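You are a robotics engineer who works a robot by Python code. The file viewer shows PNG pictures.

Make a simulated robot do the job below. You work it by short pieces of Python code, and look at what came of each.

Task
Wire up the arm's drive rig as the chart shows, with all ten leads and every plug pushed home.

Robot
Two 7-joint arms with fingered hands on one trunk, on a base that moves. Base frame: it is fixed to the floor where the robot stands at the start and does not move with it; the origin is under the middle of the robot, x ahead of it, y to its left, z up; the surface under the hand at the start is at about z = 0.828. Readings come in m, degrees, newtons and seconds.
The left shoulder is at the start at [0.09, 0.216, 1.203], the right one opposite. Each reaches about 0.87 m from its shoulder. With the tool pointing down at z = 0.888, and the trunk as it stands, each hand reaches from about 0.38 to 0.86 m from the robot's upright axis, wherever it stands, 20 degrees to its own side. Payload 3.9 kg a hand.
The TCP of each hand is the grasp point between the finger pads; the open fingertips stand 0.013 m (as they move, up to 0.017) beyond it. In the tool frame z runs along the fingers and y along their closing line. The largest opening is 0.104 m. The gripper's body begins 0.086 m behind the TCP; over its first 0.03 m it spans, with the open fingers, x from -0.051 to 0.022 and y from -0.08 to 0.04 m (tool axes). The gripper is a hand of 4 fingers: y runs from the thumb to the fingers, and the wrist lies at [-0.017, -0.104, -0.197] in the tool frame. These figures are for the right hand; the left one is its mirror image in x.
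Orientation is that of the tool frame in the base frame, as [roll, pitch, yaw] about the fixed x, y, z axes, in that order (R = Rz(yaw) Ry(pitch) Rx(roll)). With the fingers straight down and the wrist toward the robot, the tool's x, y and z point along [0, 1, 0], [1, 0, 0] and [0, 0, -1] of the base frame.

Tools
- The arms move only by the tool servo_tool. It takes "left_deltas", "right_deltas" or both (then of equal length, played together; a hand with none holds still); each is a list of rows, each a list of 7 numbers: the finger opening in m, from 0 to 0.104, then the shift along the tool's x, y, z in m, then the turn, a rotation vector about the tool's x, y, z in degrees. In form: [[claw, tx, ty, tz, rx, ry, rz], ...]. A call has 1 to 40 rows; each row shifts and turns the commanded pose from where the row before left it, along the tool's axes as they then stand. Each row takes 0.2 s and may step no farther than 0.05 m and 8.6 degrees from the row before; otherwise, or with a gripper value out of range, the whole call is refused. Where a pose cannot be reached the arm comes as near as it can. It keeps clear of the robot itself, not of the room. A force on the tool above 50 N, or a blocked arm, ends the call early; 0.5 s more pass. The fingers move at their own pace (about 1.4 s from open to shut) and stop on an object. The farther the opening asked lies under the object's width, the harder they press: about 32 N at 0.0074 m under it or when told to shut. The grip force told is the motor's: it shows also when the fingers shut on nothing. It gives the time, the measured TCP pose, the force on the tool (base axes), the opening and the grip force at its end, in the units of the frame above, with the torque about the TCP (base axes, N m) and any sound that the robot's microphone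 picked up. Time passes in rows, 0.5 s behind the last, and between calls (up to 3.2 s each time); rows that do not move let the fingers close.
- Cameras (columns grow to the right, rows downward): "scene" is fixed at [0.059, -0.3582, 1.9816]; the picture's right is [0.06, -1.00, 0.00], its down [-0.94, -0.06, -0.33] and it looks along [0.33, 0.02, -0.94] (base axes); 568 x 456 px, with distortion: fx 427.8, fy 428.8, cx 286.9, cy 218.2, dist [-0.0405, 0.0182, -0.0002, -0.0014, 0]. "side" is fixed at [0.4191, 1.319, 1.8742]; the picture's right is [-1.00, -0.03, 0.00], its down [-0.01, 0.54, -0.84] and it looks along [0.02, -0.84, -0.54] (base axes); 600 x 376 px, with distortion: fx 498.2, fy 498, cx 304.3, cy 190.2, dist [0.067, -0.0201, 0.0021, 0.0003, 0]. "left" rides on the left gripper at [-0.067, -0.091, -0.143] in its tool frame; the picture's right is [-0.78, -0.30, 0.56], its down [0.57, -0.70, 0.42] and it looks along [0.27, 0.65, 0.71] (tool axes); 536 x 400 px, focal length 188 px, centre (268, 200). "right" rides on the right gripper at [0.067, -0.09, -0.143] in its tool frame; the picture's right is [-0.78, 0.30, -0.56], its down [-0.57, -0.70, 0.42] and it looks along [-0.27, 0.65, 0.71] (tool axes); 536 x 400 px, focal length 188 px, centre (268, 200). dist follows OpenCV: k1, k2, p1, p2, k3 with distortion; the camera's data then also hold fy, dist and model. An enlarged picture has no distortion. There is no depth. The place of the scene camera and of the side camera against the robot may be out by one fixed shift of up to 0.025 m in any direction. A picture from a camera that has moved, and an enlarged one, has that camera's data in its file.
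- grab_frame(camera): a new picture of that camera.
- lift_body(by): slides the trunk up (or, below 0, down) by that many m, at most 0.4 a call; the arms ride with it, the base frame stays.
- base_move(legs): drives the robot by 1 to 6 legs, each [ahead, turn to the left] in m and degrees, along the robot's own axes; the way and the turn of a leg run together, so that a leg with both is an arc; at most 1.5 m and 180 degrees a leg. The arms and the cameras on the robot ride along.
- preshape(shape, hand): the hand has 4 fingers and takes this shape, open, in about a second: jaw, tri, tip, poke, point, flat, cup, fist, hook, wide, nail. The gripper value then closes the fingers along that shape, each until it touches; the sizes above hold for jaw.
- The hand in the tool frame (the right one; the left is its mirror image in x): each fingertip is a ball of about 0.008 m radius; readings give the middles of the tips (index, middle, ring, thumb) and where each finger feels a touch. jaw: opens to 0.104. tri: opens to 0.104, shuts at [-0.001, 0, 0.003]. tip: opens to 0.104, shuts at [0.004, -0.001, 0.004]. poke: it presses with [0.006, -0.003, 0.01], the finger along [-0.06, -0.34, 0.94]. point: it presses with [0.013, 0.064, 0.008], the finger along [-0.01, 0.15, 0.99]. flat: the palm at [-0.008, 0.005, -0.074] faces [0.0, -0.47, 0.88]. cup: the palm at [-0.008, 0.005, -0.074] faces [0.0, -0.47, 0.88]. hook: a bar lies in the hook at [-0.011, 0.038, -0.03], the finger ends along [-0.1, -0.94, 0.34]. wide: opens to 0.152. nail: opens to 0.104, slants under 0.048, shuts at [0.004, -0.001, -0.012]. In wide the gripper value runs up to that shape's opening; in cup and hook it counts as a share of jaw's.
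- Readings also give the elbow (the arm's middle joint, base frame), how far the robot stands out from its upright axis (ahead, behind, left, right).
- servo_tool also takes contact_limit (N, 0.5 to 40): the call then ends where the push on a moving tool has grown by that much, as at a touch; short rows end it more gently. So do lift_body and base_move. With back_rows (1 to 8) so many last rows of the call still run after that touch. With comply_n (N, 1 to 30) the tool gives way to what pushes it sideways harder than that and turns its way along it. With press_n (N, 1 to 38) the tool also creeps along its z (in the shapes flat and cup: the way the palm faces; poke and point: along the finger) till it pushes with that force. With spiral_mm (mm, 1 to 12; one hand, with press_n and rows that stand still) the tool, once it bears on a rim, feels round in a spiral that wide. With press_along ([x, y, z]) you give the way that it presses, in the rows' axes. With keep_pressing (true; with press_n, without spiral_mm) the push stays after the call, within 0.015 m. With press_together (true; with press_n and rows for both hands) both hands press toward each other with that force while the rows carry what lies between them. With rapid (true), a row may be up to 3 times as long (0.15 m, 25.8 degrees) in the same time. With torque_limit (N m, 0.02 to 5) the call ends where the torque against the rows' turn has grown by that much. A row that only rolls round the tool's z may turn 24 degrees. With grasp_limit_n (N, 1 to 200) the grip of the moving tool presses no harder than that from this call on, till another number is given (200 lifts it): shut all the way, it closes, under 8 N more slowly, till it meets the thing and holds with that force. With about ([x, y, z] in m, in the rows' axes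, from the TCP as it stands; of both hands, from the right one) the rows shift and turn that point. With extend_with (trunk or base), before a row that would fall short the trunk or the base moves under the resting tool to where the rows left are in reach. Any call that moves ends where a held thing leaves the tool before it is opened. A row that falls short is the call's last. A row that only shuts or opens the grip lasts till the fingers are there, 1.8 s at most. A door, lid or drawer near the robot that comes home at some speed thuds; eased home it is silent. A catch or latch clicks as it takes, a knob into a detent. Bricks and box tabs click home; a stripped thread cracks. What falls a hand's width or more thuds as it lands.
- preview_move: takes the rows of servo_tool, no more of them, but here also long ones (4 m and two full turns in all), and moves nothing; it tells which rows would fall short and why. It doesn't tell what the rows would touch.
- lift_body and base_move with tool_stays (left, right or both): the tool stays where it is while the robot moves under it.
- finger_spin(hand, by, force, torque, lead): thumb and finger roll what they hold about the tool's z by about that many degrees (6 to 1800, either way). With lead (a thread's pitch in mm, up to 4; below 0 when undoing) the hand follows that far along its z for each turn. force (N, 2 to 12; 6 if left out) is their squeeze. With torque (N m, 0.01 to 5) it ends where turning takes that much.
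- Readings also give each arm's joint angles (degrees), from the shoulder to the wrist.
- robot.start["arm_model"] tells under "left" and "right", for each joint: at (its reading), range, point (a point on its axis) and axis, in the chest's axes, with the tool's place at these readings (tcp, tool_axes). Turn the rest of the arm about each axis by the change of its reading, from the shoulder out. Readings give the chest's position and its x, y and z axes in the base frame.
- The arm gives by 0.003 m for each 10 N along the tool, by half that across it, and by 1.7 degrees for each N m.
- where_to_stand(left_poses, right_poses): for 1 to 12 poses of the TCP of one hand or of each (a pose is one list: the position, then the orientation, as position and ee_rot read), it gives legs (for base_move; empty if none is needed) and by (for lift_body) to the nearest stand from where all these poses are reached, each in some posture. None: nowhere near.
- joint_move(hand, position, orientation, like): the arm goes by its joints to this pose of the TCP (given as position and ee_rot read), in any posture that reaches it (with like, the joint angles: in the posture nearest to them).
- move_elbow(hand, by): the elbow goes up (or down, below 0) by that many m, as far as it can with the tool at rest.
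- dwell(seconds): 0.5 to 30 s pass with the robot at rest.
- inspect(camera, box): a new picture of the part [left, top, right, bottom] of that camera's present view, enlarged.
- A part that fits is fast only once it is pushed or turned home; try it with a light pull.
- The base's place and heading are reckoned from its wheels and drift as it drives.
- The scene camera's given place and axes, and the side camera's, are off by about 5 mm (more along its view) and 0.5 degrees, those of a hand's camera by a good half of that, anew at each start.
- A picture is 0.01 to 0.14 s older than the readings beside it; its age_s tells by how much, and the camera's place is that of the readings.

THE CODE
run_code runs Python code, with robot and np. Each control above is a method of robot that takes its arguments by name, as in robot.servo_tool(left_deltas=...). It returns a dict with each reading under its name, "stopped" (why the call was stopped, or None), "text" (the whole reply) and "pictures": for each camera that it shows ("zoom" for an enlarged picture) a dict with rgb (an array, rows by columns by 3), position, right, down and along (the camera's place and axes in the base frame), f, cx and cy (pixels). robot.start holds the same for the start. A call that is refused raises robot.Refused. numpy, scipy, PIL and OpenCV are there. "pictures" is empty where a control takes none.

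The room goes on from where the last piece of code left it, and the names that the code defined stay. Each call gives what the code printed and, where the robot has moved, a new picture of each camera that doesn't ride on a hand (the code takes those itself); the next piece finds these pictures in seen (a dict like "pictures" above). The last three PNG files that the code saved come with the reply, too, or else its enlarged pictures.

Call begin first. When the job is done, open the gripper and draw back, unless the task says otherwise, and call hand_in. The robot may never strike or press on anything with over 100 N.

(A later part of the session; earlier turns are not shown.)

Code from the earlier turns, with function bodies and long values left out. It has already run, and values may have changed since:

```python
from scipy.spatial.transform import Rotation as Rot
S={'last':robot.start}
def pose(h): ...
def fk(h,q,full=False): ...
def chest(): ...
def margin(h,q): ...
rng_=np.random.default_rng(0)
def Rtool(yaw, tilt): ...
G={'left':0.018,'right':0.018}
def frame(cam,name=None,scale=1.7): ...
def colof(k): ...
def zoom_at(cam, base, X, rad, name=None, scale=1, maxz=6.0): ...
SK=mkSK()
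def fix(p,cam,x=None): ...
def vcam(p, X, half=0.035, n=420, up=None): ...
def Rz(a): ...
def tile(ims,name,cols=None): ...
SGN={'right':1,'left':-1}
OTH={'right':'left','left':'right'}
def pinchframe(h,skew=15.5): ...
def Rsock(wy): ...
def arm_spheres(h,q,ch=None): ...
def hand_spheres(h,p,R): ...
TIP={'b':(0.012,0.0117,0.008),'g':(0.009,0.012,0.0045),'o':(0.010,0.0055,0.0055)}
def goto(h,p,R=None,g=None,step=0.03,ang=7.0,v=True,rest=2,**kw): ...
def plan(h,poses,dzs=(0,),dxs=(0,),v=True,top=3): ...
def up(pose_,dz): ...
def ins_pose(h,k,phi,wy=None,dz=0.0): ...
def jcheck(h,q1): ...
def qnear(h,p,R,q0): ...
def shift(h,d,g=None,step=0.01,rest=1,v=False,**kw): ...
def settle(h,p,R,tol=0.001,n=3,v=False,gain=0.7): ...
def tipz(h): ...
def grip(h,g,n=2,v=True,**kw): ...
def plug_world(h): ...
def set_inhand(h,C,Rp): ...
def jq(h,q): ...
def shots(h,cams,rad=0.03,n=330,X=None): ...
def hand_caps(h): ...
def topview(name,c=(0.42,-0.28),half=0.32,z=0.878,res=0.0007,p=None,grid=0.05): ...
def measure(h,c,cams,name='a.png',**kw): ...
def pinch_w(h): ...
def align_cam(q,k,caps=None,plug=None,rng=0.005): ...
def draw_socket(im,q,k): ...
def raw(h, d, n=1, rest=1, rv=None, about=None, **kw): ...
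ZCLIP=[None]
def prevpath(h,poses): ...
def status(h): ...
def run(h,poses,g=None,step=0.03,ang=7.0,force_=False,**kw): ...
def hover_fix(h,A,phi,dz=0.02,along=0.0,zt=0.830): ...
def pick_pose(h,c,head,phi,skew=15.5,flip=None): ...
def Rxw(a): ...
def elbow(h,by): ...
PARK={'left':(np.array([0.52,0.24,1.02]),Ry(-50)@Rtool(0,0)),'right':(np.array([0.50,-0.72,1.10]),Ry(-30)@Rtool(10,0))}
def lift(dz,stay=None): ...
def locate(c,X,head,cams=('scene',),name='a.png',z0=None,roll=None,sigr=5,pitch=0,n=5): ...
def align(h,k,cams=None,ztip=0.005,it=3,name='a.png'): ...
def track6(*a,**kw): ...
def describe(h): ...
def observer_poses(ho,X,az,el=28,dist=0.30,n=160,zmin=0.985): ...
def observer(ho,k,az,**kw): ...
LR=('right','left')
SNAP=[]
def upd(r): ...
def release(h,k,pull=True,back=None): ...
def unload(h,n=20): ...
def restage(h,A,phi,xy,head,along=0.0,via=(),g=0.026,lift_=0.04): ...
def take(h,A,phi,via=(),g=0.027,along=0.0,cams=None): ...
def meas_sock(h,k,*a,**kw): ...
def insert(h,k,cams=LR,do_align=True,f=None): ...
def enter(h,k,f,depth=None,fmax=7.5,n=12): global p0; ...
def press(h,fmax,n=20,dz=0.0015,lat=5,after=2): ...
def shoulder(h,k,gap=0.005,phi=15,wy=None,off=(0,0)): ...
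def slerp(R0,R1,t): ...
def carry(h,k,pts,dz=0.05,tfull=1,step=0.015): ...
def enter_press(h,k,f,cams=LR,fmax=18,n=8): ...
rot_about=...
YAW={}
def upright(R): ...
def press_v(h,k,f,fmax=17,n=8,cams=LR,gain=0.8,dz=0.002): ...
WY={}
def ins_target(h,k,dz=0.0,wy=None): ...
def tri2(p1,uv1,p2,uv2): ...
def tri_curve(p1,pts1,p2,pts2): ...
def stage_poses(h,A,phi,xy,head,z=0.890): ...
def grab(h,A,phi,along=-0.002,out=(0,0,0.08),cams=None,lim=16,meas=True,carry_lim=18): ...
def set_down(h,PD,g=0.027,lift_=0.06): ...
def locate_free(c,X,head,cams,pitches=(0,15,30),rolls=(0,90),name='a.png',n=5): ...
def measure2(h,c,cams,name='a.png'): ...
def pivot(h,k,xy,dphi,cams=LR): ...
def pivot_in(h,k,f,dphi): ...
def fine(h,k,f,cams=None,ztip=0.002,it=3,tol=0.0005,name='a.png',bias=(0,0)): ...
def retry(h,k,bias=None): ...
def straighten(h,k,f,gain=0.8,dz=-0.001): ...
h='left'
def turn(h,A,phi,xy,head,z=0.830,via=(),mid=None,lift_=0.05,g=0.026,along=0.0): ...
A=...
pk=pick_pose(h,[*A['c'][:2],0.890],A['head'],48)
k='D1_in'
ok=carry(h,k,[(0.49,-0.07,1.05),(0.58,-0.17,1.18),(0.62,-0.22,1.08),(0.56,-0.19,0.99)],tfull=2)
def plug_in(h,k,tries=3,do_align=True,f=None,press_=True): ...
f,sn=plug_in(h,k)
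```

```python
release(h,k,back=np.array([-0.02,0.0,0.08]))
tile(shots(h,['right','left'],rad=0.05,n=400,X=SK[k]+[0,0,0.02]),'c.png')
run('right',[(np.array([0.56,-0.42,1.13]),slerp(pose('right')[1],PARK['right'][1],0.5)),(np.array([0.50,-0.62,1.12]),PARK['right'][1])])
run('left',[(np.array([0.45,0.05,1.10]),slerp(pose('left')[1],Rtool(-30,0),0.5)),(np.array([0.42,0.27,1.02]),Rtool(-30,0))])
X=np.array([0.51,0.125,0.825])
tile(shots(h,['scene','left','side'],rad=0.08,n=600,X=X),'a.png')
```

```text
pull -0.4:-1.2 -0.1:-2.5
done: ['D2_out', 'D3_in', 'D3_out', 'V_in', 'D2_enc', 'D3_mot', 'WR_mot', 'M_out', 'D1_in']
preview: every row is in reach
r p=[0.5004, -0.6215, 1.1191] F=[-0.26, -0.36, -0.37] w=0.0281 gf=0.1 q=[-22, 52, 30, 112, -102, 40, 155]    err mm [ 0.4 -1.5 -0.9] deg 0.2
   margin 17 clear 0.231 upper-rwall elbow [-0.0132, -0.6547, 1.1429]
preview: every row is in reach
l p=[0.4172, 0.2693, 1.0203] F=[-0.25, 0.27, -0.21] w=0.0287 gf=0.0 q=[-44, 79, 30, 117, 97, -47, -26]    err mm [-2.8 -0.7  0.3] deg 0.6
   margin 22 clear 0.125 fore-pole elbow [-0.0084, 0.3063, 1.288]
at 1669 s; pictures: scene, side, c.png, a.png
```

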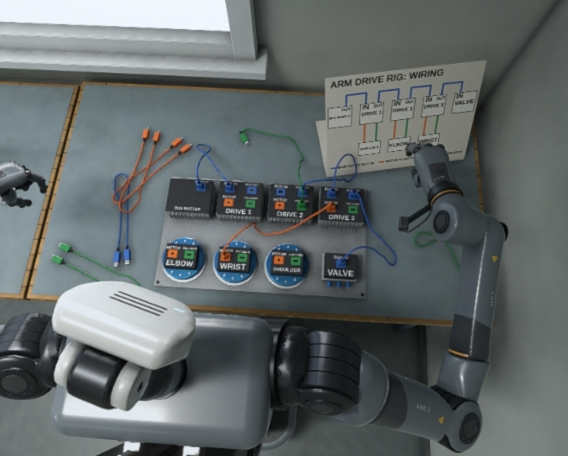

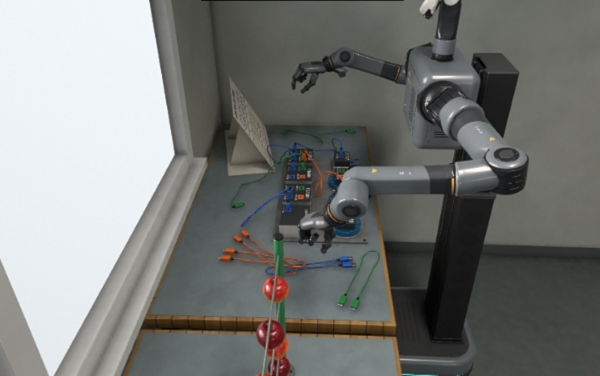

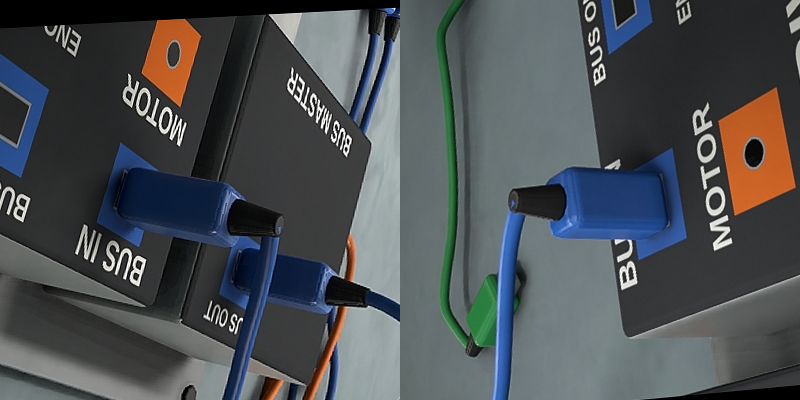

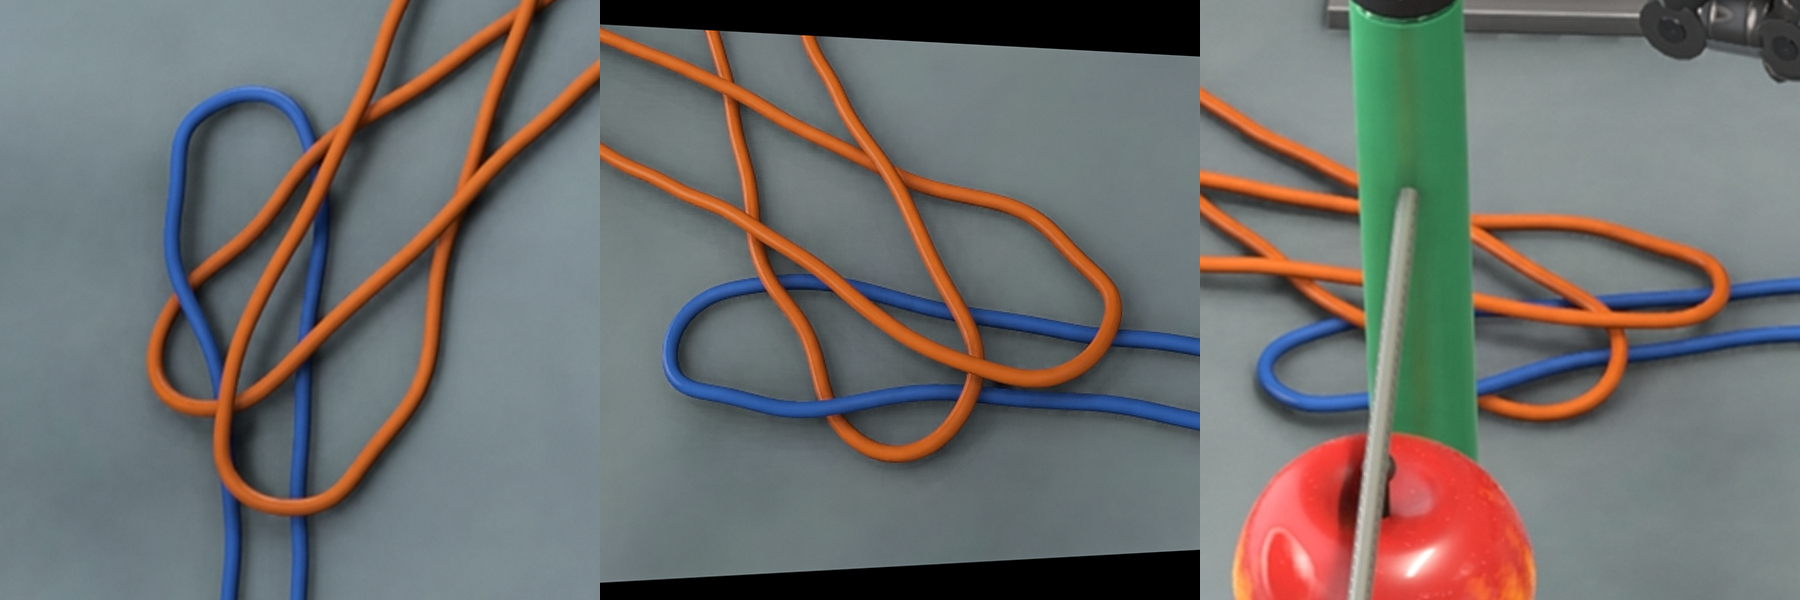

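```python
def grab(h,A,phi,along=-0.002,out=(0,0,0.08),cams=None,lim=16,meas=True,carry_lim=18,side=0.0):
    r=hover_fix(h,A,phi,along=along,zt=(0.830 if A['c'][2]<0.84 else A['c'][2]+0.005))
    if r is None: return False
    pk,ims=r
    if side:
        yv=pk[1]@pinchframe(h)[1][:,1]*[1,1,0]; pk=(pk[0]+side*yv/np.linalg.norm(yv),pk[1]); settle(h,*up(pk,0.02))
    for t in range(3):
        r=goto(h,*up(pk,-0.006),step=0.002,contact_limit=3.5,rest=0,v=False); T=tipz(h); zt=(pk[0]+pk[1]@pinchframe(h)[0])[2]; print('tips',T[:,2])
        if T[:,2].mean()<zt+0.003: break
        if t==2 or T[:,2].mean()>zt+0.011: print('stopped high'); tile(ims+shots(h,[h,'side','scene'],n=380),'a.png'); return False
        g0=G[h]; grip(h,g0+0.016,n=2,v=False); grip(h,g0,n=2,v=False)
    raw(h,[0,0,-0.0012],1,2); r=grip(h,0.0,n=3,grasp_limit_n=lim,v=False); print(S['last'][h+'_fingertips'][0],S['last'][h+'_fingertips'][3])
    C=pinch_w(h); C[2]=A['c'][2]+0.0015; set_inhand(h,C,A['R'])
    out=np.array(out,float); r=shift(h,[0,0,0.015],step=0.008); r=shift(h,out-[0,0,0.015],step=0.01,v=True)
    if S['last'][h+'_fingertips'][0][1]-S['last'][h+'_fingertips'][3][1]<0.019 or r['stopped']: print('empty?'); tile(shots(h,[h,'side','scene'],n=380),'a.png'); return False
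    if meas: f=measure(h,A['col'],cams or(h,'side','scene'),'a.png',n=12,jr=7,sigr=12)
    grip(h,0.0,n=1,grasp_limit_n=carry_lim,v=False); return True
h='left'; k='EL_mot'
A=locate('o',(0.707,0.102),-2,cams=('scene','side'),name='b.png')
pk=pick_pose(h,[*A['c'][:2],0.830],A['head'],47); print(pk[1])
for dz in (0,-0.05,-0.1): plan(h,[up(pk,0.08),pk],dzs=(dz,),top=3)
for yaw in (0,-45,-90):
    I=rot_about(ins_pose(h,k,48),SK[k],yaw); print('yaw',yaw,np.round(hand_spheres(h,*I)[1][0],3)); plan(h,[up(I,0.08),I],dzs=(0,),top=2)
print(S['last']['left_joint angles'])
```

```text
roll 0 score 157; -> o [0.704  0.1006 0.8257] head -4.5 pitch 0.2 bank 2.6 roll 0 ['scene', 'side'] off [ 0.2 -0.   0.   0.1]
[[-0.7199 -0.1326  0.6813]
 [-0.2115  0.9768 -0.0334]
 [-0.6611 -0.1682 -0.7312]]
  dz 0 dx 0 margin 33 q0 [  78   44 -108   64 -129   61   -3] q1 [  69   33 -108   47 -131   54   -2] clear 0.036 palm-table body 0.197
  dz 0 dx 0 margin 23 q0 [ 26   4  -8  65 -35 -70 137] q1 [ 28   4  -8  47 -40 -58 149] clear 0.036 palm-table body 0.055
  dz 0 dx 0 margin 16 q0 [ 26  -7  22  80 136  64 -72] q1 [ 27  -5  24  65 132  54 -62] clear 0.036 palm-table body 0.027
  dz -0.05 dx 0 margin 34 q0 [  82   50 -106   71 -127   65   -5] q1 [  74   41 -107   59 -130   59   -2] clear 0.036 palm-table body 0.213
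  dz -0.05 dx 0 margin 28 q0 [ 26  11 -14  73 -27 -79 136] q1 [ 26   8 -13  60 -32 -67 144] clear 0.036 palm-table body 0.066
  dz -0.05 dx 0 margin 16 q0 [ 27  -7  21  87 138  71 -77] q1 [ 26  -6  22  75 135  61 -69] clear 0.036 palm-table body 0.028
  dz -0.1 dx 0 margin 35 q0 [  86   55 -103   77 -126   69   -8] q1 [  79   47 -105   67 -129   63   -4] clear 0.036 palm-table body 0.224
  dz -0.1 dx 0 margin 25 q0 [ 29   3  -3  78 -35 -81 125] q1 [ 26   2  -4  68 -37 -71 133] clear 0.025 upper-motors body 0.050
  dz -0.1 dx 0 margin 15 q0 [ 29  -8  22  92 138  76 -82] q1 [ 26  -7  22  83 137  67 -74] clear 0.022 upper-motors body 0.027
yaw 0 [0.16  0.027 0.927]
  dz 0 dx 0 margin 9 q0 [-53  28  -5 135 -96  33  54] q1 [-50  25 -12 121 -85  30  34] clear 0.063 palm-motors body 0.071
  dz 0 dx 0 margin 7 q0 [-48  60 -19 137 -60   2  32] q1 [-46  42 -23 122 -63  13  22] clear 0.063 palm-motors body 0.071
yaw -45 [0.261 0.121 0.927]
  dz 0 dx 0 margin 27 q0 [-28  35   1 117 -80  79  40] q1 [-26  34  -6 105 -81  75  28] clear 0.063 palm-motors body 0.117
  dz 0 dx 0 margin 22 q0 [-22  80 -25 122 -38  44  17] q1 [-15  70 -37 109 -43  46  11] clear 0.063 palm-motors body 0.117
yaw -90 [0.398 0.117 0.927]
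  dz 0 dx 0 margin 39 q0 [ 50  80 -89 103 -33  76   0] q1 [ 44  70 -91  91 -35  74  -6] clear 0.065 palm-motors body 0.158
  dz 0 dx 0 margin 29 q0 [ 22  71 -53 100 -49  86  12] q1 [ 22  63 -60  88 -52  84   4] clear 0.065 palm-motors body 0.158
[-44.4, 79.3, 30.8, 117.7, 97.4, -47.3, -26.6]
at 1669 s; pictures: b.png
```

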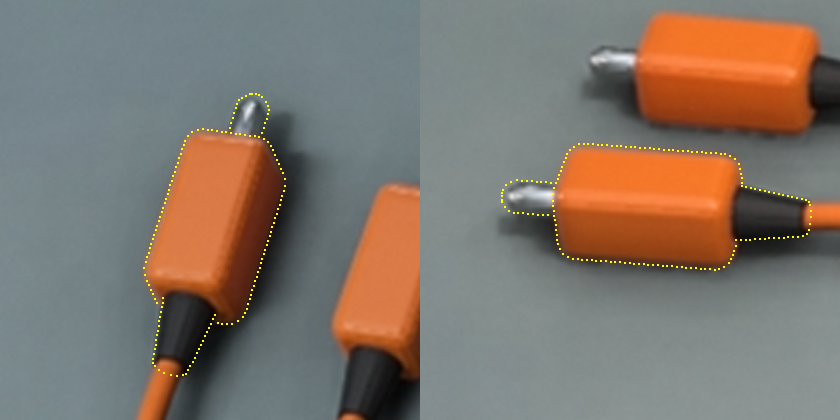

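```python
lift(-0.05,'both')
via=[(np.array([0.55,0.20,1.05]),Rtool(20,0)),(np.array([0.66,0.12,0.98]),pk[1])]
ok=prevpath(h,via+[up(pk,0.07),pk]) and run(h,via+[up(pk,0.07)],g=0.025)
ok=ok and grab(h,A,47,along=-0.002,out=(-0.02,0,0.07),side=0.002); print(ok)
```

```text
chest z 1.2538 L [0.4162, 0.2696, 1.0207] R [0.5004, -0.6212, 1.12] None
preview: every row is in reach
preview: every row is in reach
l p=[0.6275, 0.1456, 1.0041] F=[-0.3, 1.1, 0.1] w=0.0247 gf=0.1 q=[-67, 146, 37, 108, 46, -52, 171]  ['left hand out of reach, approached as far as the arm can: row 10 (row 10: joint 1, 2, 7 at its end (1 is at the shoulder); short by 0.012 m and 7.0 degrees)']  err mm [-32.5  25.6  24.1] deg 28.2
   margin -2 clear 0.196 palm-sill elbow [0.2418, 0.2104, 1.378]
False
at 1675 s; pictures: scene, side
```

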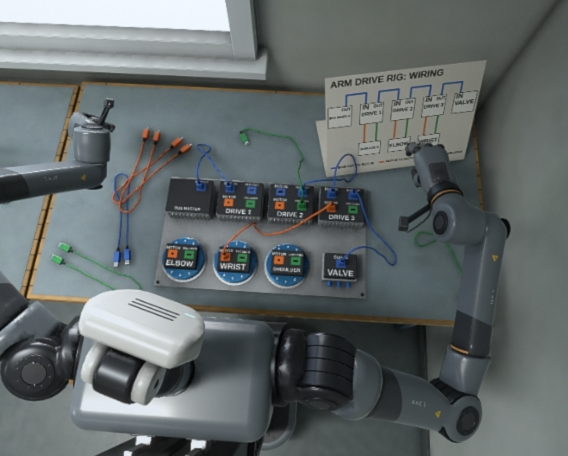

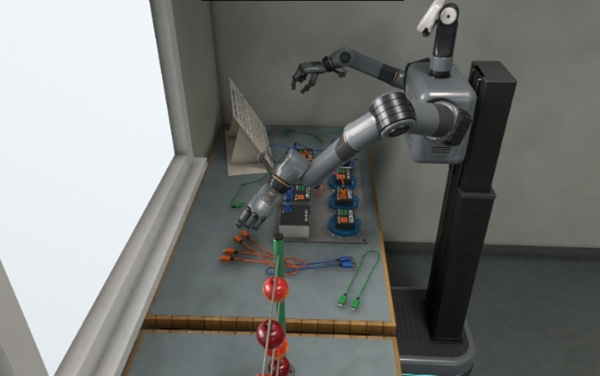

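```python
def posture(h,p,R,like,minclear=0.05,zlo=0.97):
    q,e=qnear(h,np.array(p,float),R,like); cl,bc,lo=jcheck(h,q); print(np.round(q),'e %.4f m %.0f'%(e,margin(h,q)),cl,'body %.3f lo %.3f'%(bc,lo))
    if e<0.002 and cl[0]>minclear and bc>0.02 and lo>zlo: jq(h,q); status(h); return True
    return False
ok=posture(h,[0.66,0.12,1.02],pk[1],[35,25,-30,85,-15,-90,135])
```

```text
[ 25.  13.  -9.  94. -24. -94. 124.] e 0.0000 m 21 (np.float64(-0.10238636760196558), 'tcp-pole') body 0.086 lo 0.989
at 1675 s; pictures: none, as the robot has not moved
```

```python
run(h,[(np.array([0.56,0.10,1.08]),Rtool(0,0))])
elbow(h,-0.3); status(h)
elbow(h,-0.1); status(h)
```

```text
preview: every row is in reach
l p=[0.559, 0.0981, 1.0811] F=[0.06, -0.09, 0.12] w=0.0247 gf=0.0 q=[-32, 134, 19, 122, 73, -29, 68]    err mm [-1.  -1.9  1.1] deg 0.4
   margin 13 clear 0.229 palm-sill elbow [0.1582, 0.2343, 1.4305]
elbow [0.1512, 0.2674, 1.3747] [-61, 123, 52, 120, 69, -41, 62] None
   margin 5 clear 0.227 palm-sill elbow [0.1512, 0.2674, 1.3747]
elbow [0.1475, 0.2702, 1.376] [-61, 123, 52, 120, 69, -41, 62] None
   margin 5 clear 0.227 palm-sill elbow [0.1475, 0.2702, 1.376]
at 1680 s; pictures: scene, side
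```

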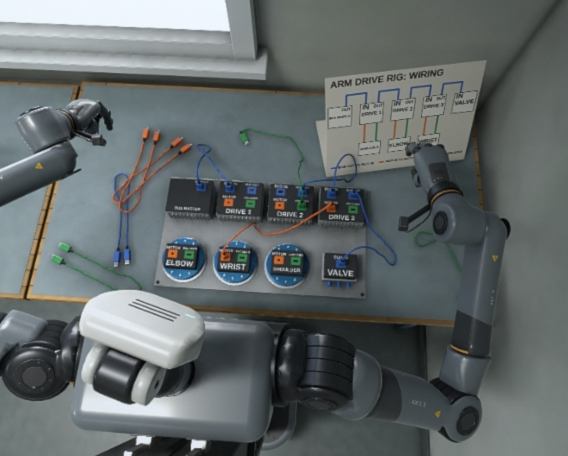

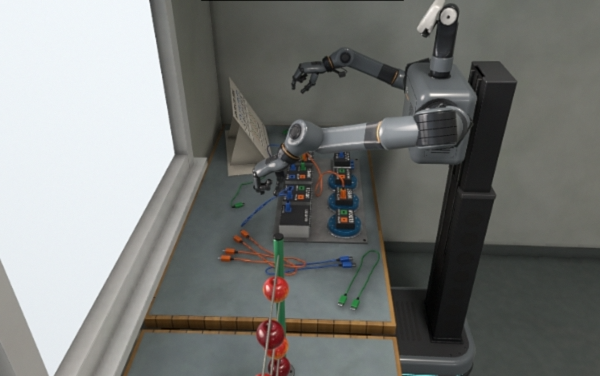

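```python
def rehome(h,like,n=150,go=True,box=((0.38,0.62),(-0.22,0.12),(1.08,1.35))):
    best=[]; q0=np.array(S['last'][h+'_joint angles']); c,C=chest(); p0=pose(h)[0]
    for i in range(n):
        p=np.array([rng_.uniform(*b) for b in box]); 
        if h=='right': p[1]=2*c[1]-p[1]
        R=Rtool(rng_.uniform(-40,40),rng_.uniform(-20,20))@Rot.from_euler('x',rng_.uniform(0,50),degrees=True).as_matrix()
        q,e=qnear(h,p,R,np.array(like)+rng_.normal(0,8,7))
        if e>0.002 or margin(h,q)<15 or q[1]>70 or np.abs(q-like).max()>70: continue
        cl,bc,lo=jcheck(h,q); dev=0
        for t in np.linspace(0,1,9):
            x=C@fk(h,q0*(1-t)+q*t)[0]+c; u=np.clip((x-p0)@(p-p0)/((p-p0)@(p-p0)),0,1); dev=max(dev,np.linalg.norm(x-p0-u*(p-p0)))
        oth=arm_spheres(OTH[h],np.array(S['last'][OTH[h]+'_joint angles'])); do=min(np.linalg.norm(p-b)-rb for b,rb,_ in oth)
        if lo>min(p0[2],p[2])-0.045 and do>0.2: best.append((min(cl[0],bc+0.05,0.15)-max(0,dev-0.12),cl,bc,dev,q,p))
    best.sort(key=lambda a:-a[0])
    for b in best[:3]: print('%.3f'%b[0],b[1],'body %.2f dev %.2f'%(b[2],b[3]),np.round(b[4]),np.round(b[5],2))
    if go and best and best[0][0]>0.07: jq(h,best[0][4]); status(h); return True
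    return False
print(rehome(h,[10,45,-15,115,40,-60,50]))
```

```text
0.150 (np.float64(0.17654604519925954), 'tcp-drives') body 0.20 dev 0.09 [ 74.  63. -50. 128. 107. -95.  80.] [ 0.38 -0.15  1.14]
0.149 (np.float64(0.17654604519925954), 'tcp-drives') body 0.23 dev 0.12 [ 73.  52. -46. 112. 110. -95.  81.] [ 0.43 -0.2   1.17]
0.145 (np.float64(0.17654604519925954), 'tcp-drives') body 0.24 dev 0.13 [ 70.  61. -49. 115.  89. -86.  51.] [ 0.52 -0.12  1.14]
l p=[0.3849, -0.1499, 1.1407] F=[-0.1, 0.3, 0.0] w=0.0247 gf=0.0 q=[73, 62, -49, 127, 107, -95, 80]    elbow [0.3062, 0.2111, 1.2793]
   margin 16 clear 0.226 upper-pole elbow [0.3062, 0.2111, 1.2793]
True
at 1684 s; pictures: scene, side
```

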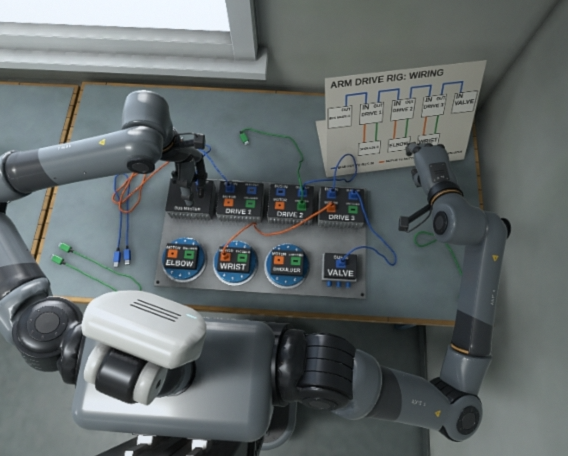

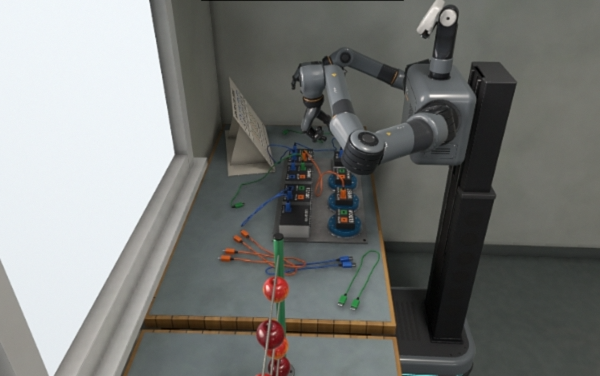

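```python
ok=posture(h,[0.64,0.08,1.05],pk[1],[30,20,-20,90,-20,-92,130])
ok=ok and prevpath(h,[up(pk,0.07),pk]) and run(h,[up(pk,0.07)],g=0.025)
ok=ok and grab(h,A,47,along=-0.002,out=(-0.02,0,0.07),side=0.002); print(ok)
```

```text
[ 27.   3.  -7.  99. -34. -99. 117.] e 0.0000 m 16 (np.float64(0.06544380045401735), 'upper-motors') body 0.054 lo 1.050
l p=[0.6411, 0.0806, 1.0498] F=[0.0, -0.1, -0.3] w=0.0247 gf=0.0 q=[29, 30, -26, 104, -5, -107, 139]    elbow [0.2459, 0.1457, 1.0433]
   margin 7 clear 0.159 upper-table elbow [0.2459, 0.1457, 1.0433]
preview: every row is in reach
preview: every row is in reach
l p=[0.6988, 0.1005, 0.9003] F=[0.33, 0.28, -0.52] w=0.0247 gf=0.1 q=[29, 26, -32, 76, -9, -83, 149]    err mm [0.3 0.1 0.3] deg 0.5
   margin 23 clear 0.108 wrist-drives elbow [0.2444, 0.1213, 1.028]
hand camera sees plug shifted by [ 0.2 -0.3  0. ] score 49
settled err mm [-0.6  0.1  0.2]
l p=[0.6969, 0.1025, 0.8305] F=[0.0, 0.5, 0.8] w=0.0247 gf=0.2 q=[28, 24, -35, 66, -11, -74, 155] STOP stopped in row 13 (left hand): the force on the tool changed by as much as was asked; the   [' [[-0.0046, 0.0205, 0.0132], -, -, -]'] err mm [0.1 0.2 6.5] deg 0.2
tips [0.83   0.8321]
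[-0.0081, 0.0103, 0.0034] [0.0008, -0.0141, 0.0028]
l p=[0.6757, 0.102, 0.9] F=[0.4, 0.1, -0.9] w=0.0068 gf=7.2 q=[25, 27, -31, 83, -9, -85, 149]   [' [[-0.0048, 0.0045, 0.0033], -, -, [0.0, -0.0091, 0.0028]]'] err mm [0.6 0.3 1. ] deg 0.0
phi 47.9 slew -7.5 pinch [-0.8  2.4  4.5] | axis [ 0.979 -0.205  0.01 ] width [0.2   0.963 0.18 ] tip [0.7061 0.0954 0.8954]
True
at 1705 s; pictures: scene, side, a.png
```

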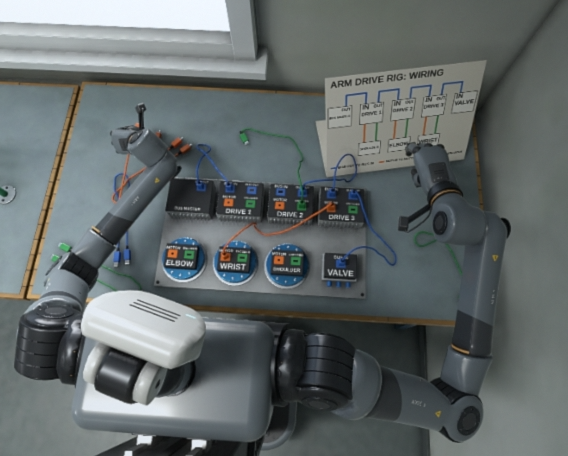

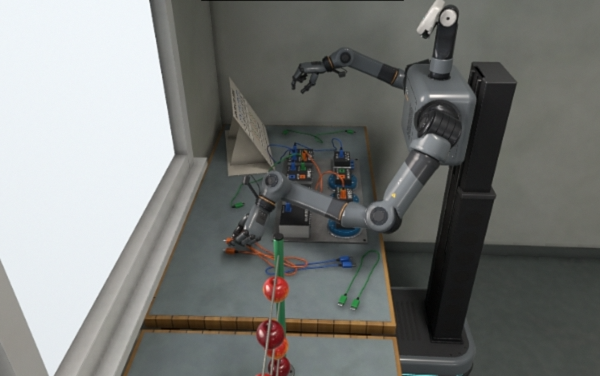

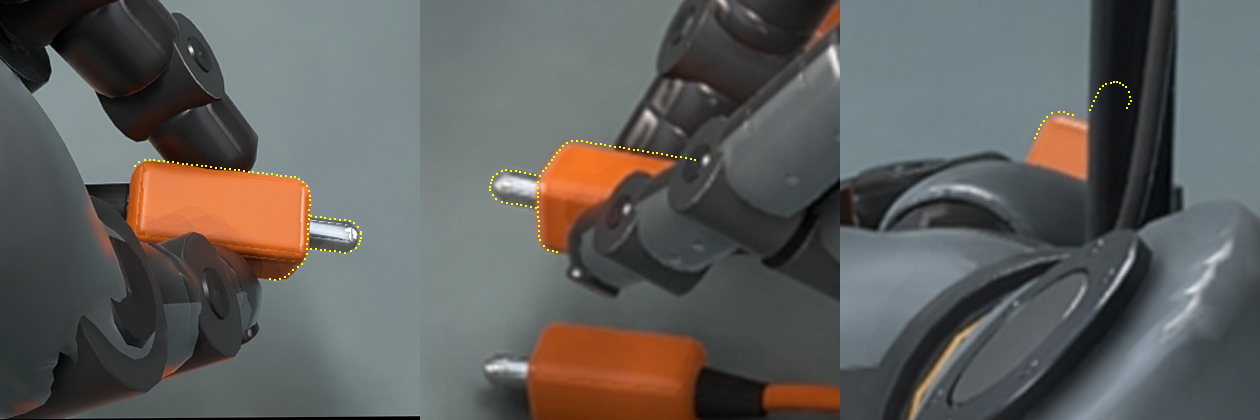

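```python
YAW[k]=-25
p,R=pose(h)
ok=run(h,[(np.array([0.64,0.11,0.98]),Rz(np.radians(-35))@R),(np.array([0.55,0.11,1.04]),Rz(np.radians(-85))@R)],step=0.015,ang=5)
if ok:
    lift(0.16,'left')
    ok=carry(h,k,[(0.45,0.08,1.04),(0.36,0.0,1.0)],tfull=2)
topview('b.png',c=(0.52,0.05),half=0.26,res=0.0007,z=0.825)
```

```text
preview: every row is in reach
l p=[0.5515, 0.1119, 1.0394] F=[-0.52, -0.16, -0.21] w=0.0047 gf=8.0 q=[-1, 71, 2, 117, 81, -53, 54]   [' [[-0.0067, 0.0054, 0.0055], -, -, [-0.0003, -0.0092, 0.0036]]'] err mm [ 1.5  1.9 -0.6] deg 0.2
   margin 27 clear 0.187 fore-pole elbow [0.0947, 0.2966, 1.1524]
chest z 1.4078 L [0.552, 0.1131, 1.0397] R [0.5012, -0.6222, 1.2786] None
preview: every row is in reach
preview: every row is in reach
l p=[0.3187, -0.0462, 0.9504] F=[0.02, 0.22, -0.34] w=0.0047 gf=7.9 q=[-40, 37, -11, 125, 101, -38, -133]   [' [[-0.0064, 0.0049, 0.0053], -, -, [-0.0003, -0.0093, 0.0023]]'] err mm [-0.8 -0.2  1.4] deg 0.6
   margin 19 clear 0.113 palm-motors elbow [-0.0995, 0.1825, 1.2227]
at 1722 s; pictures: scene, side, b.png
```

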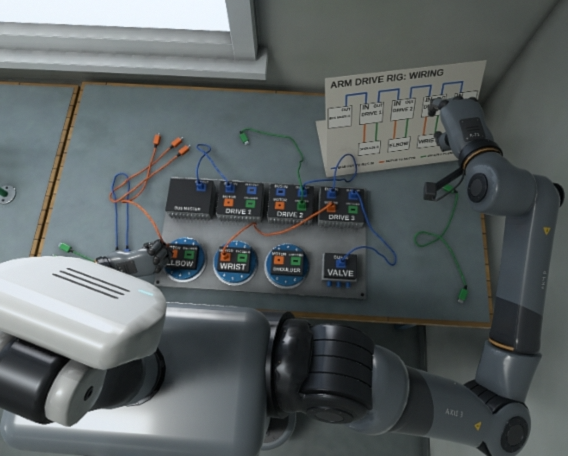

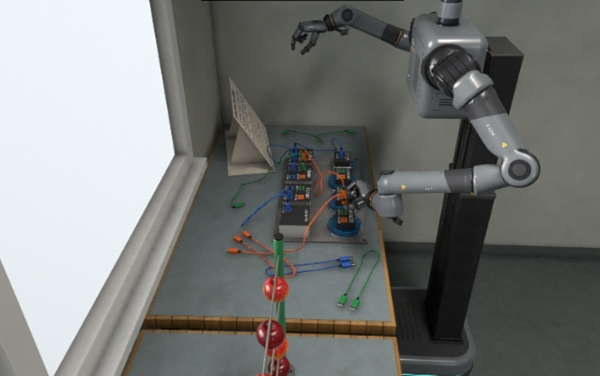

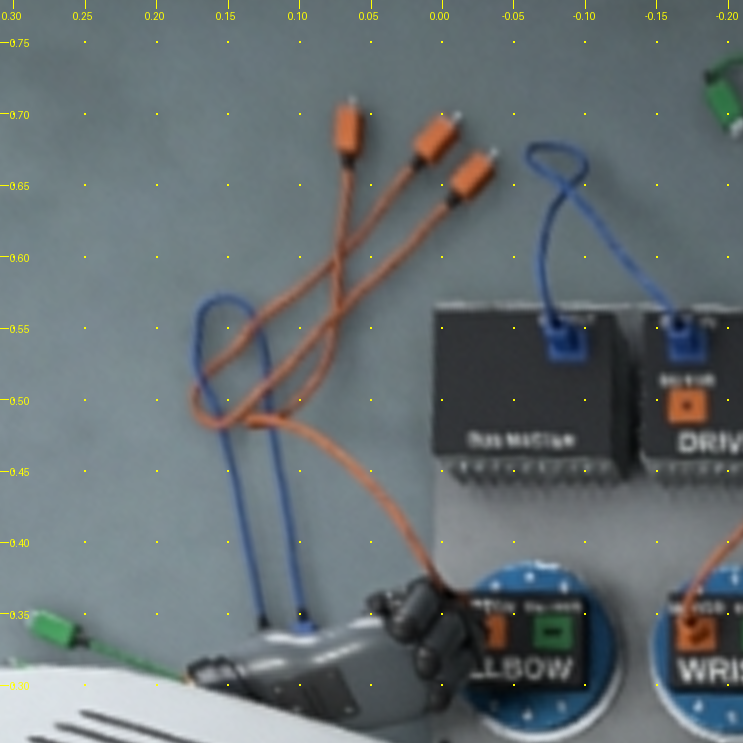

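```python
run('right',[(np.array([0.50,-0.42,1.15]),PARK['right'][1])])
ok=observer('right',k,-72); print(ok)
f=measure(h,'o',LR,'c.png',n=10,jr=6,sigr=10); print(hand_spheres(h,*ins_target(h,k))[1])
if ok and f['score']>80: f,sn=plug_in(h,k); print(sn)
```

```text
preview: every row is in reach
r p=[0.4989, -0.4185, 1.152] F=[-0.01, -0.08, -0.15] w=0.0281 gf=0.0 q=[-16, 11, 9, 132, -151, 51, 162]    err mm [-1.1  1.5  2. ] deg 0.4
   margin 10 clear 0.259 palm-chart elbow [0.0024, -0.4777, 1.131]
preview: every row is in reach
r p=[0.5057, -0.1425, 1.0204] F=[0.02, 0.05, -0.63] w=0.0281 gf=0.0 q=[10, 14, -26, 74, -76, 53, 54]    err mm [-2.1 -1.5  0.3] deg 0.3
   margin 38 clear 0.132 cam-drives elbow [0.1477, -0.4811, 1.1361]
True
phi 57.9 slew -1.3 pinch [-1.2  5.1  4.3] | axis [-0.2   -0.062 -0.978] width [-0.424 -0.894  0.143] tip [ 0.3194 -0.0462  0.9182]
(array([0.1749, 0.064 , 0.898 ]), 0.022, 'cam')
phi 67.7 slew -3.9 pinch [-1.5  3.9  2.2]  | tip [-5.2  0.8  9.2] tilt [-8.4  5.2] yaw err -23.4 gap 18.8 sc 136 
phi 68.0 slew -3.9 pinch [-0.8  1.9  1.1]  | tip [-1.3  0.9  5.9] tilt [-0.4 -0.2] yaw err -24.7 gap 15.9 sc 151 
phi 67.9 slew -3.8 pinch [-2.4  3.7 -0.4]  | tip [-0.3  2.5  5. ] tilt [-0.2 -0.3] yaw err -27.2 gap 15.0 sc 148 
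phi 68.4 slew -5.5 pinch [-1.7  3.4  1.2]  | tip [ 0.4 -1.9  2.7] tilt [-0.3  1.4] yaw err -26.7 gap 12.6 sc 142 
phi 68.7 slew -5.5 pinch [-3.7  3.3  1.9]  | tip [-0.1  1.1  2. ] tilt [-0.5  1.7] yaw err -27.3 gap 12.0 sc 143  NOPATCH
phi 69.2 slew -5.7 pinch [-2.6  2.2  2.1]  | tip [ 0.1 -0.9  2.4] tilt [-0.9  2. ] yaw err -27.9 gap 12.3 sc 140  NOPATCH
phi 69.3 slew -6.1 pinch [-1.9  2.2  2.4]  | tip [-0.2 -1.1  1.9] tilt [-0.9  2.2] yaw err -27.4 gap 11.9 sc 137  NOPATCH
enter 0.6:-0.1(0,-0)t-2 -2.2:1.4(0,-0)t-2 -2.3:2.3(1,0)t-3 -2.5:3.1(0,1)t-3 -3.5:5.4(1,1)t-4
phi 71.8 slew -10.3 pinch [-1.6  0.7  2.2]  | tip [-0.9  0.1 -3.1] tilt [-2.  7.] yaw err -26.2 gap 6.7 sc 104  NOPATCH
straighten F [-1.47  0.52  5.85]
phi 70.9 slew -8.9 pinch [-2.3  1.5  1.4]  | tip [-1.   0.4 -4.2] tilt [ 0.2 -0.2] yaw err -25.9 gap 5.8 sc 103  NOPATCH
  d [ 0.1 -0.1 -2. ] F [-1.2  0.1  7.9] phi 69.6 slew -10.5 pinch [-2.   1.2  1. ]  | tip [-1.   0.6 -4.9] tilt [1.9 1. ] yaw err -25.7 gap 5.1 sc 98  NOPATCH
  d [ 0.7  0.4 -2. ] F [-1.8  0.2 10.8] phi 70.7 slew -11.2 pinch [-0.7  1.3  1.9]  | tip [-0.8  0.5 -6. ] tilt [1.2 2. ] yaw err -24.4 gap 4.0 sc 91  NOPATCH
  d [ 0.4  0.7 -2. ] F [-1.6  0.1  9. ] phi 71.3 slew -10.3 pinch [-0.6  0.4  2.3]  | tip [-0.8 -0.  -7.5] tilt [0.4 1.1] yaw err -26.2 gap 2.5 sc 79  NOPATCH
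  d [ 0.1  0.4 -2. ] F [-1.1 -0.2  8.9] phi 71.5 slew -10.1 pinch [-0.8  0.7  2. ]  | tip [-1.1  0.4 -7.7] tilt [0.1 1.2] yaw err -26.7 gap 2.3 sc 79  NOPATCH
   SOUND 1746.7 ['heard: snap']
  d [ 0.   0.4 -2. ] F [-1.1  0.4  8.4] phi 71.2 slew -8.0 pinch [-1.4  1.1  1.9]  | tip [-1.   0.3 -8.3] tilt [-0.2 -1. ] yaw err -26.9 gap 1.7 sc 78  NOPATCH
True
at 1747 s; pictures: scene, side, c.png, a.png, b.png
```

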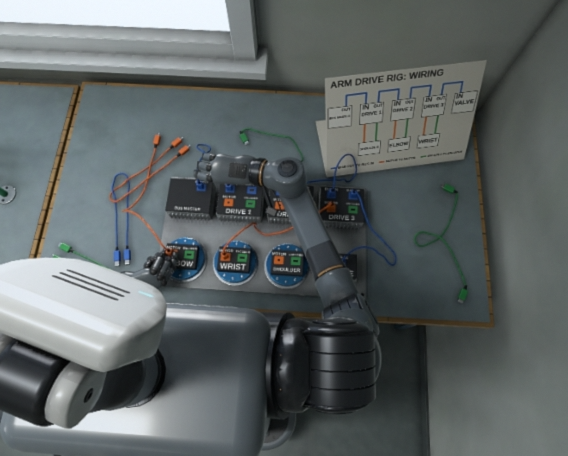

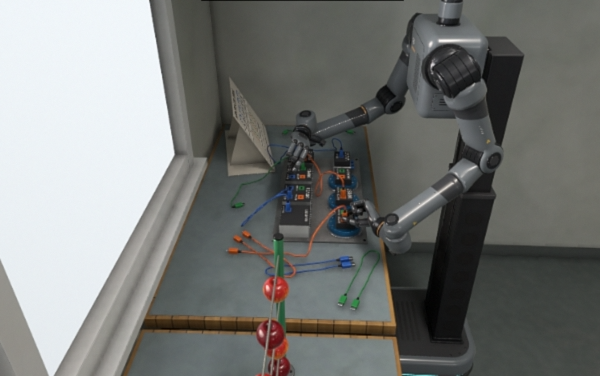

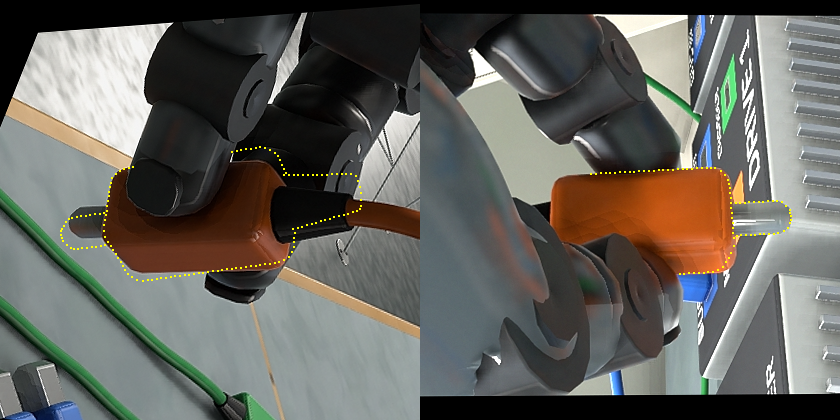

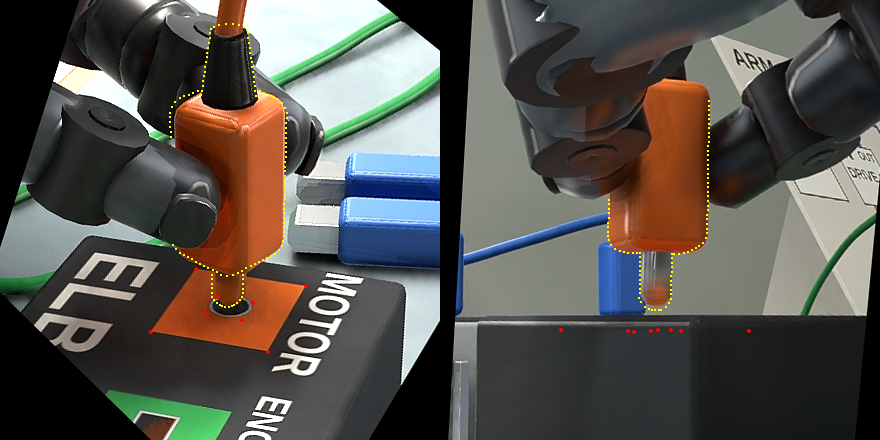

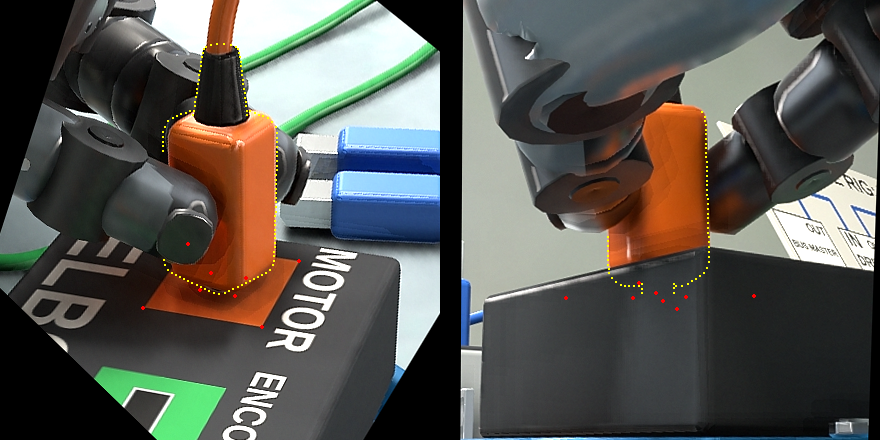

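```python
print(hand_spheres(h,*pose(h))[1]); status(h)
release(h,k,back=np.array([0.0,0.02,0.10]))
tile(shots(h,['right','left'],rad=0.035,n=500,X=SK[k]+[0,0,0.015]),'c.png')
X=np.array([0.52,0.10,0.83])
run('left',[(np.array([0.36,0.15,1.08]),slerp(pose('left')[1],Rtool(-30,0),0.5)),(np.array([0.42,0.27,1.05]),Rtool(-30,0))])
run('right',[(np.array([0.52,-0.40,1.13]),slerp(pose('right')[1],PARK['right'][1],0.5)),(np.array([0.50,-0.62,1.15]),PARK['right'][1])])
lift(-0.15,'both')
tile(shots(h,['scene','left'],rad=0.13,n=700,X=X),'a.png')
```

```text
(array([0.1815, 0.0631, 0.8517]), 0.022, 'cam')
   margin -0 clear 0.013 cam-table elbow [-0.0709, -0.0138, 1.1534]
pull 1.1:-1.0 0.7:-2.9
done: ['D2_out', 'D3_in', 'D3_out', 'V_in', 'D2_enc', 'D3_mot', 'WR_mot', 'M_out', 'D1_in', 'EL_mot']
preview: every row is in reach
l p=[0.4201, 0.2695, 1.051] F=[0.01, 0.21, -0.26] w=0.0258 gf=0.0 q=[-27, 61, 16, 112, 82, -55, -30]    err mm [ 0.1 -0.5  1. ] deg 0.2
   margin 31 clear 0.120 fore-pole elbow [-0.0093, 0.2824, 1.2893]
preview: every row is in reach
r p=[0.4983, -0.6209, 1.1489] F=[0.22, -0.22, -0.39] w=0.0281 gf=0.0 q=[-27, 54, 19, 108, -97, 24, 148]    err mm [-1.7 -0.9 -1.1] deg 0.5
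   margin 24 clear 0.229 upper-rwall elbow [-0.0291, -0.6587, 1.2629]
chest z 1.2609 L [0.4205, 0.2694, 1.0495] R [0.4979, -0.6211, 1.1491] None
at 1774 s; pictures: scene, side, c.png, a.png
```

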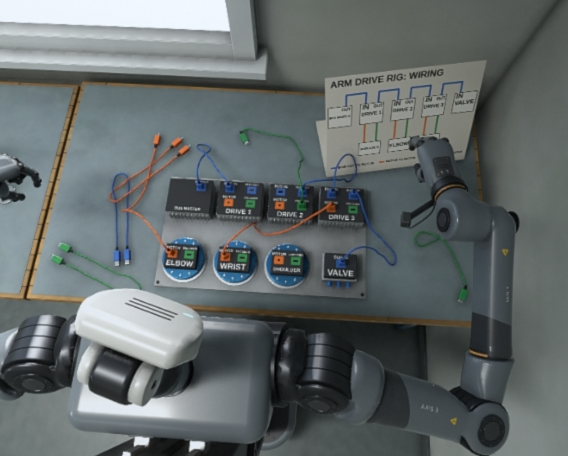

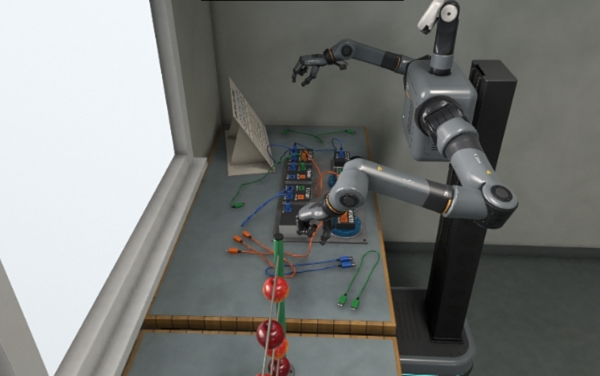

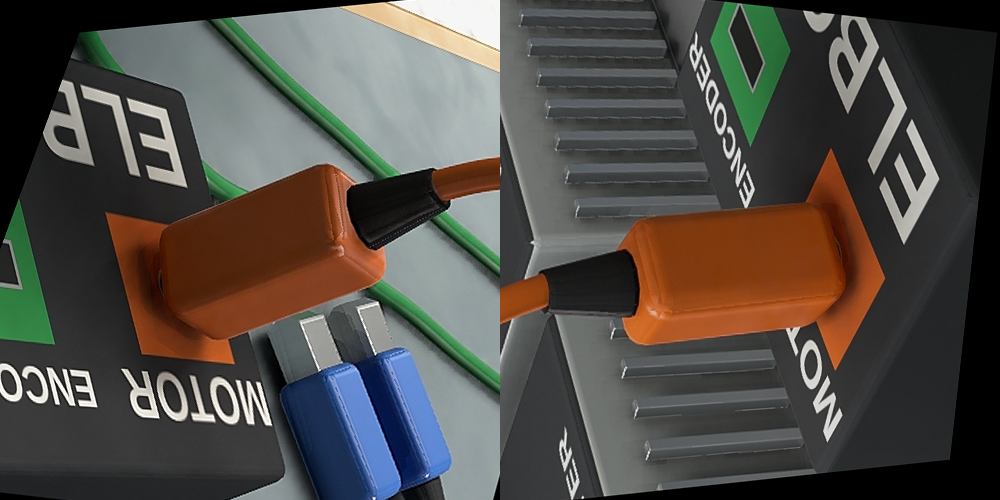

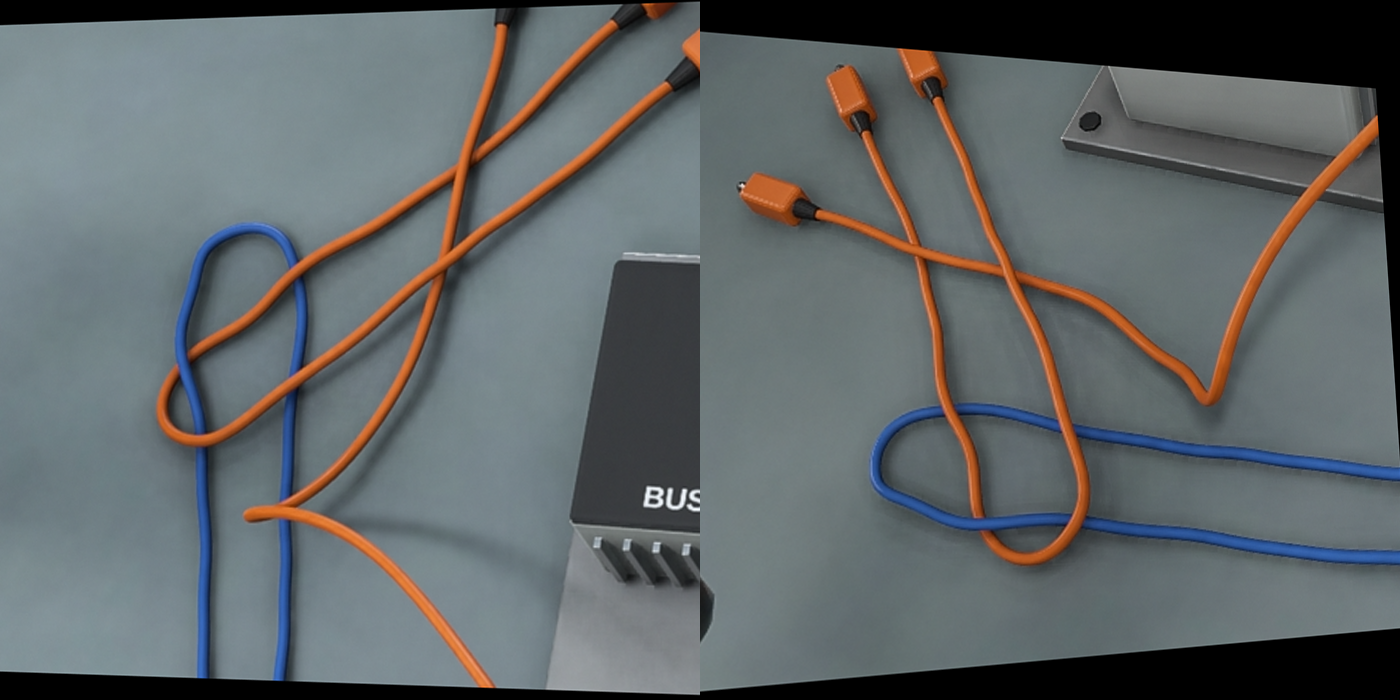

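```python
def verify(k,cams,yaw=0,name='a.png',half=0.03):
    c=colof(k); X=SK[k]+[0,0,0.014]; caps=hand_caps('left')+hand_caps('right'); qs=[]; offs={}; C=SK[k]+[0,0,0.016]; R=Rz(np.radians(yaw))@Rsock(90); info=[]
    ZCLIP[0]=SK[k][2]+0.0003
    try:
        for cam in cams:
            z=zoom_at(cam,fix(frame(cam),cam),X,half)
            if z is None: continue
            q=vcam(fix(z,cam),X,half,440,up=np.array([0,0,1.]) if cam!='scene' else None); a=align_cam(q,k,caps,(C,R))
            if a is not None and a[1]>0.08:
                D=(SK[k]-q['position'])@q['along']; dv=-(a[0][0]*q['right']+a[0][1]*q['down'])*D/q['f']; q['position']=q['position']+dv; offs[cam]=0.0003; info.append(cam)
            qs.append(q)
        f=track6(c,C,R,qs,caps,offs=offs,n=8,jp=0.001,jr=4,sigp=0.002,sigr=6)
    finally: ZCLIP[0]=None
    for im,q in zip(f['ims'],qs): draw_socket(im,q,k)
    print(k,info,'offset mm',np.round((f['c']-SK[k]-[0,0,0.015])*1000,1),'tilt',np.round(np.degrees(f['R'][:2,0]),1),'score %.0f'%f['score'])
    if name: tile(f['ims'],name)
    return f
print(observer('left',k,80,el=14,dist=0.26,zmin=0.90))
f=verify('EL_mot',('left',),-26)
z=zoom_at('left',fix(frame('left'),'left'),SK[k]+[0,0,0.005],0.02); tile([vcam(fix(z,'left'),SK[k]+[0,0,0.008],0.02,600,up=np.array([0,0,1.]))['rgb']],'b.png')
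```

```text
preview: every row is in reach
l p=[0.4751, 0.0573, 0.9423] F=[-0.21, -0.09, 0.03] w=0.0258 gf=0.0 q=[-10, 39, 11, 110, 111, -73, -114]    err mm [-1.3 -0.7  0.6] deg 0.5
   margin 33 clear 0.115 cam-table elbow [0.0457, 0.2159, 1.0419]
True
EL_mot ['left'] offset mm [ 0.4 -0.1  1.1] tilt [-2.  -5.3] score 69
at 1778 s; pictures: scene, side, a.png, b.png
```

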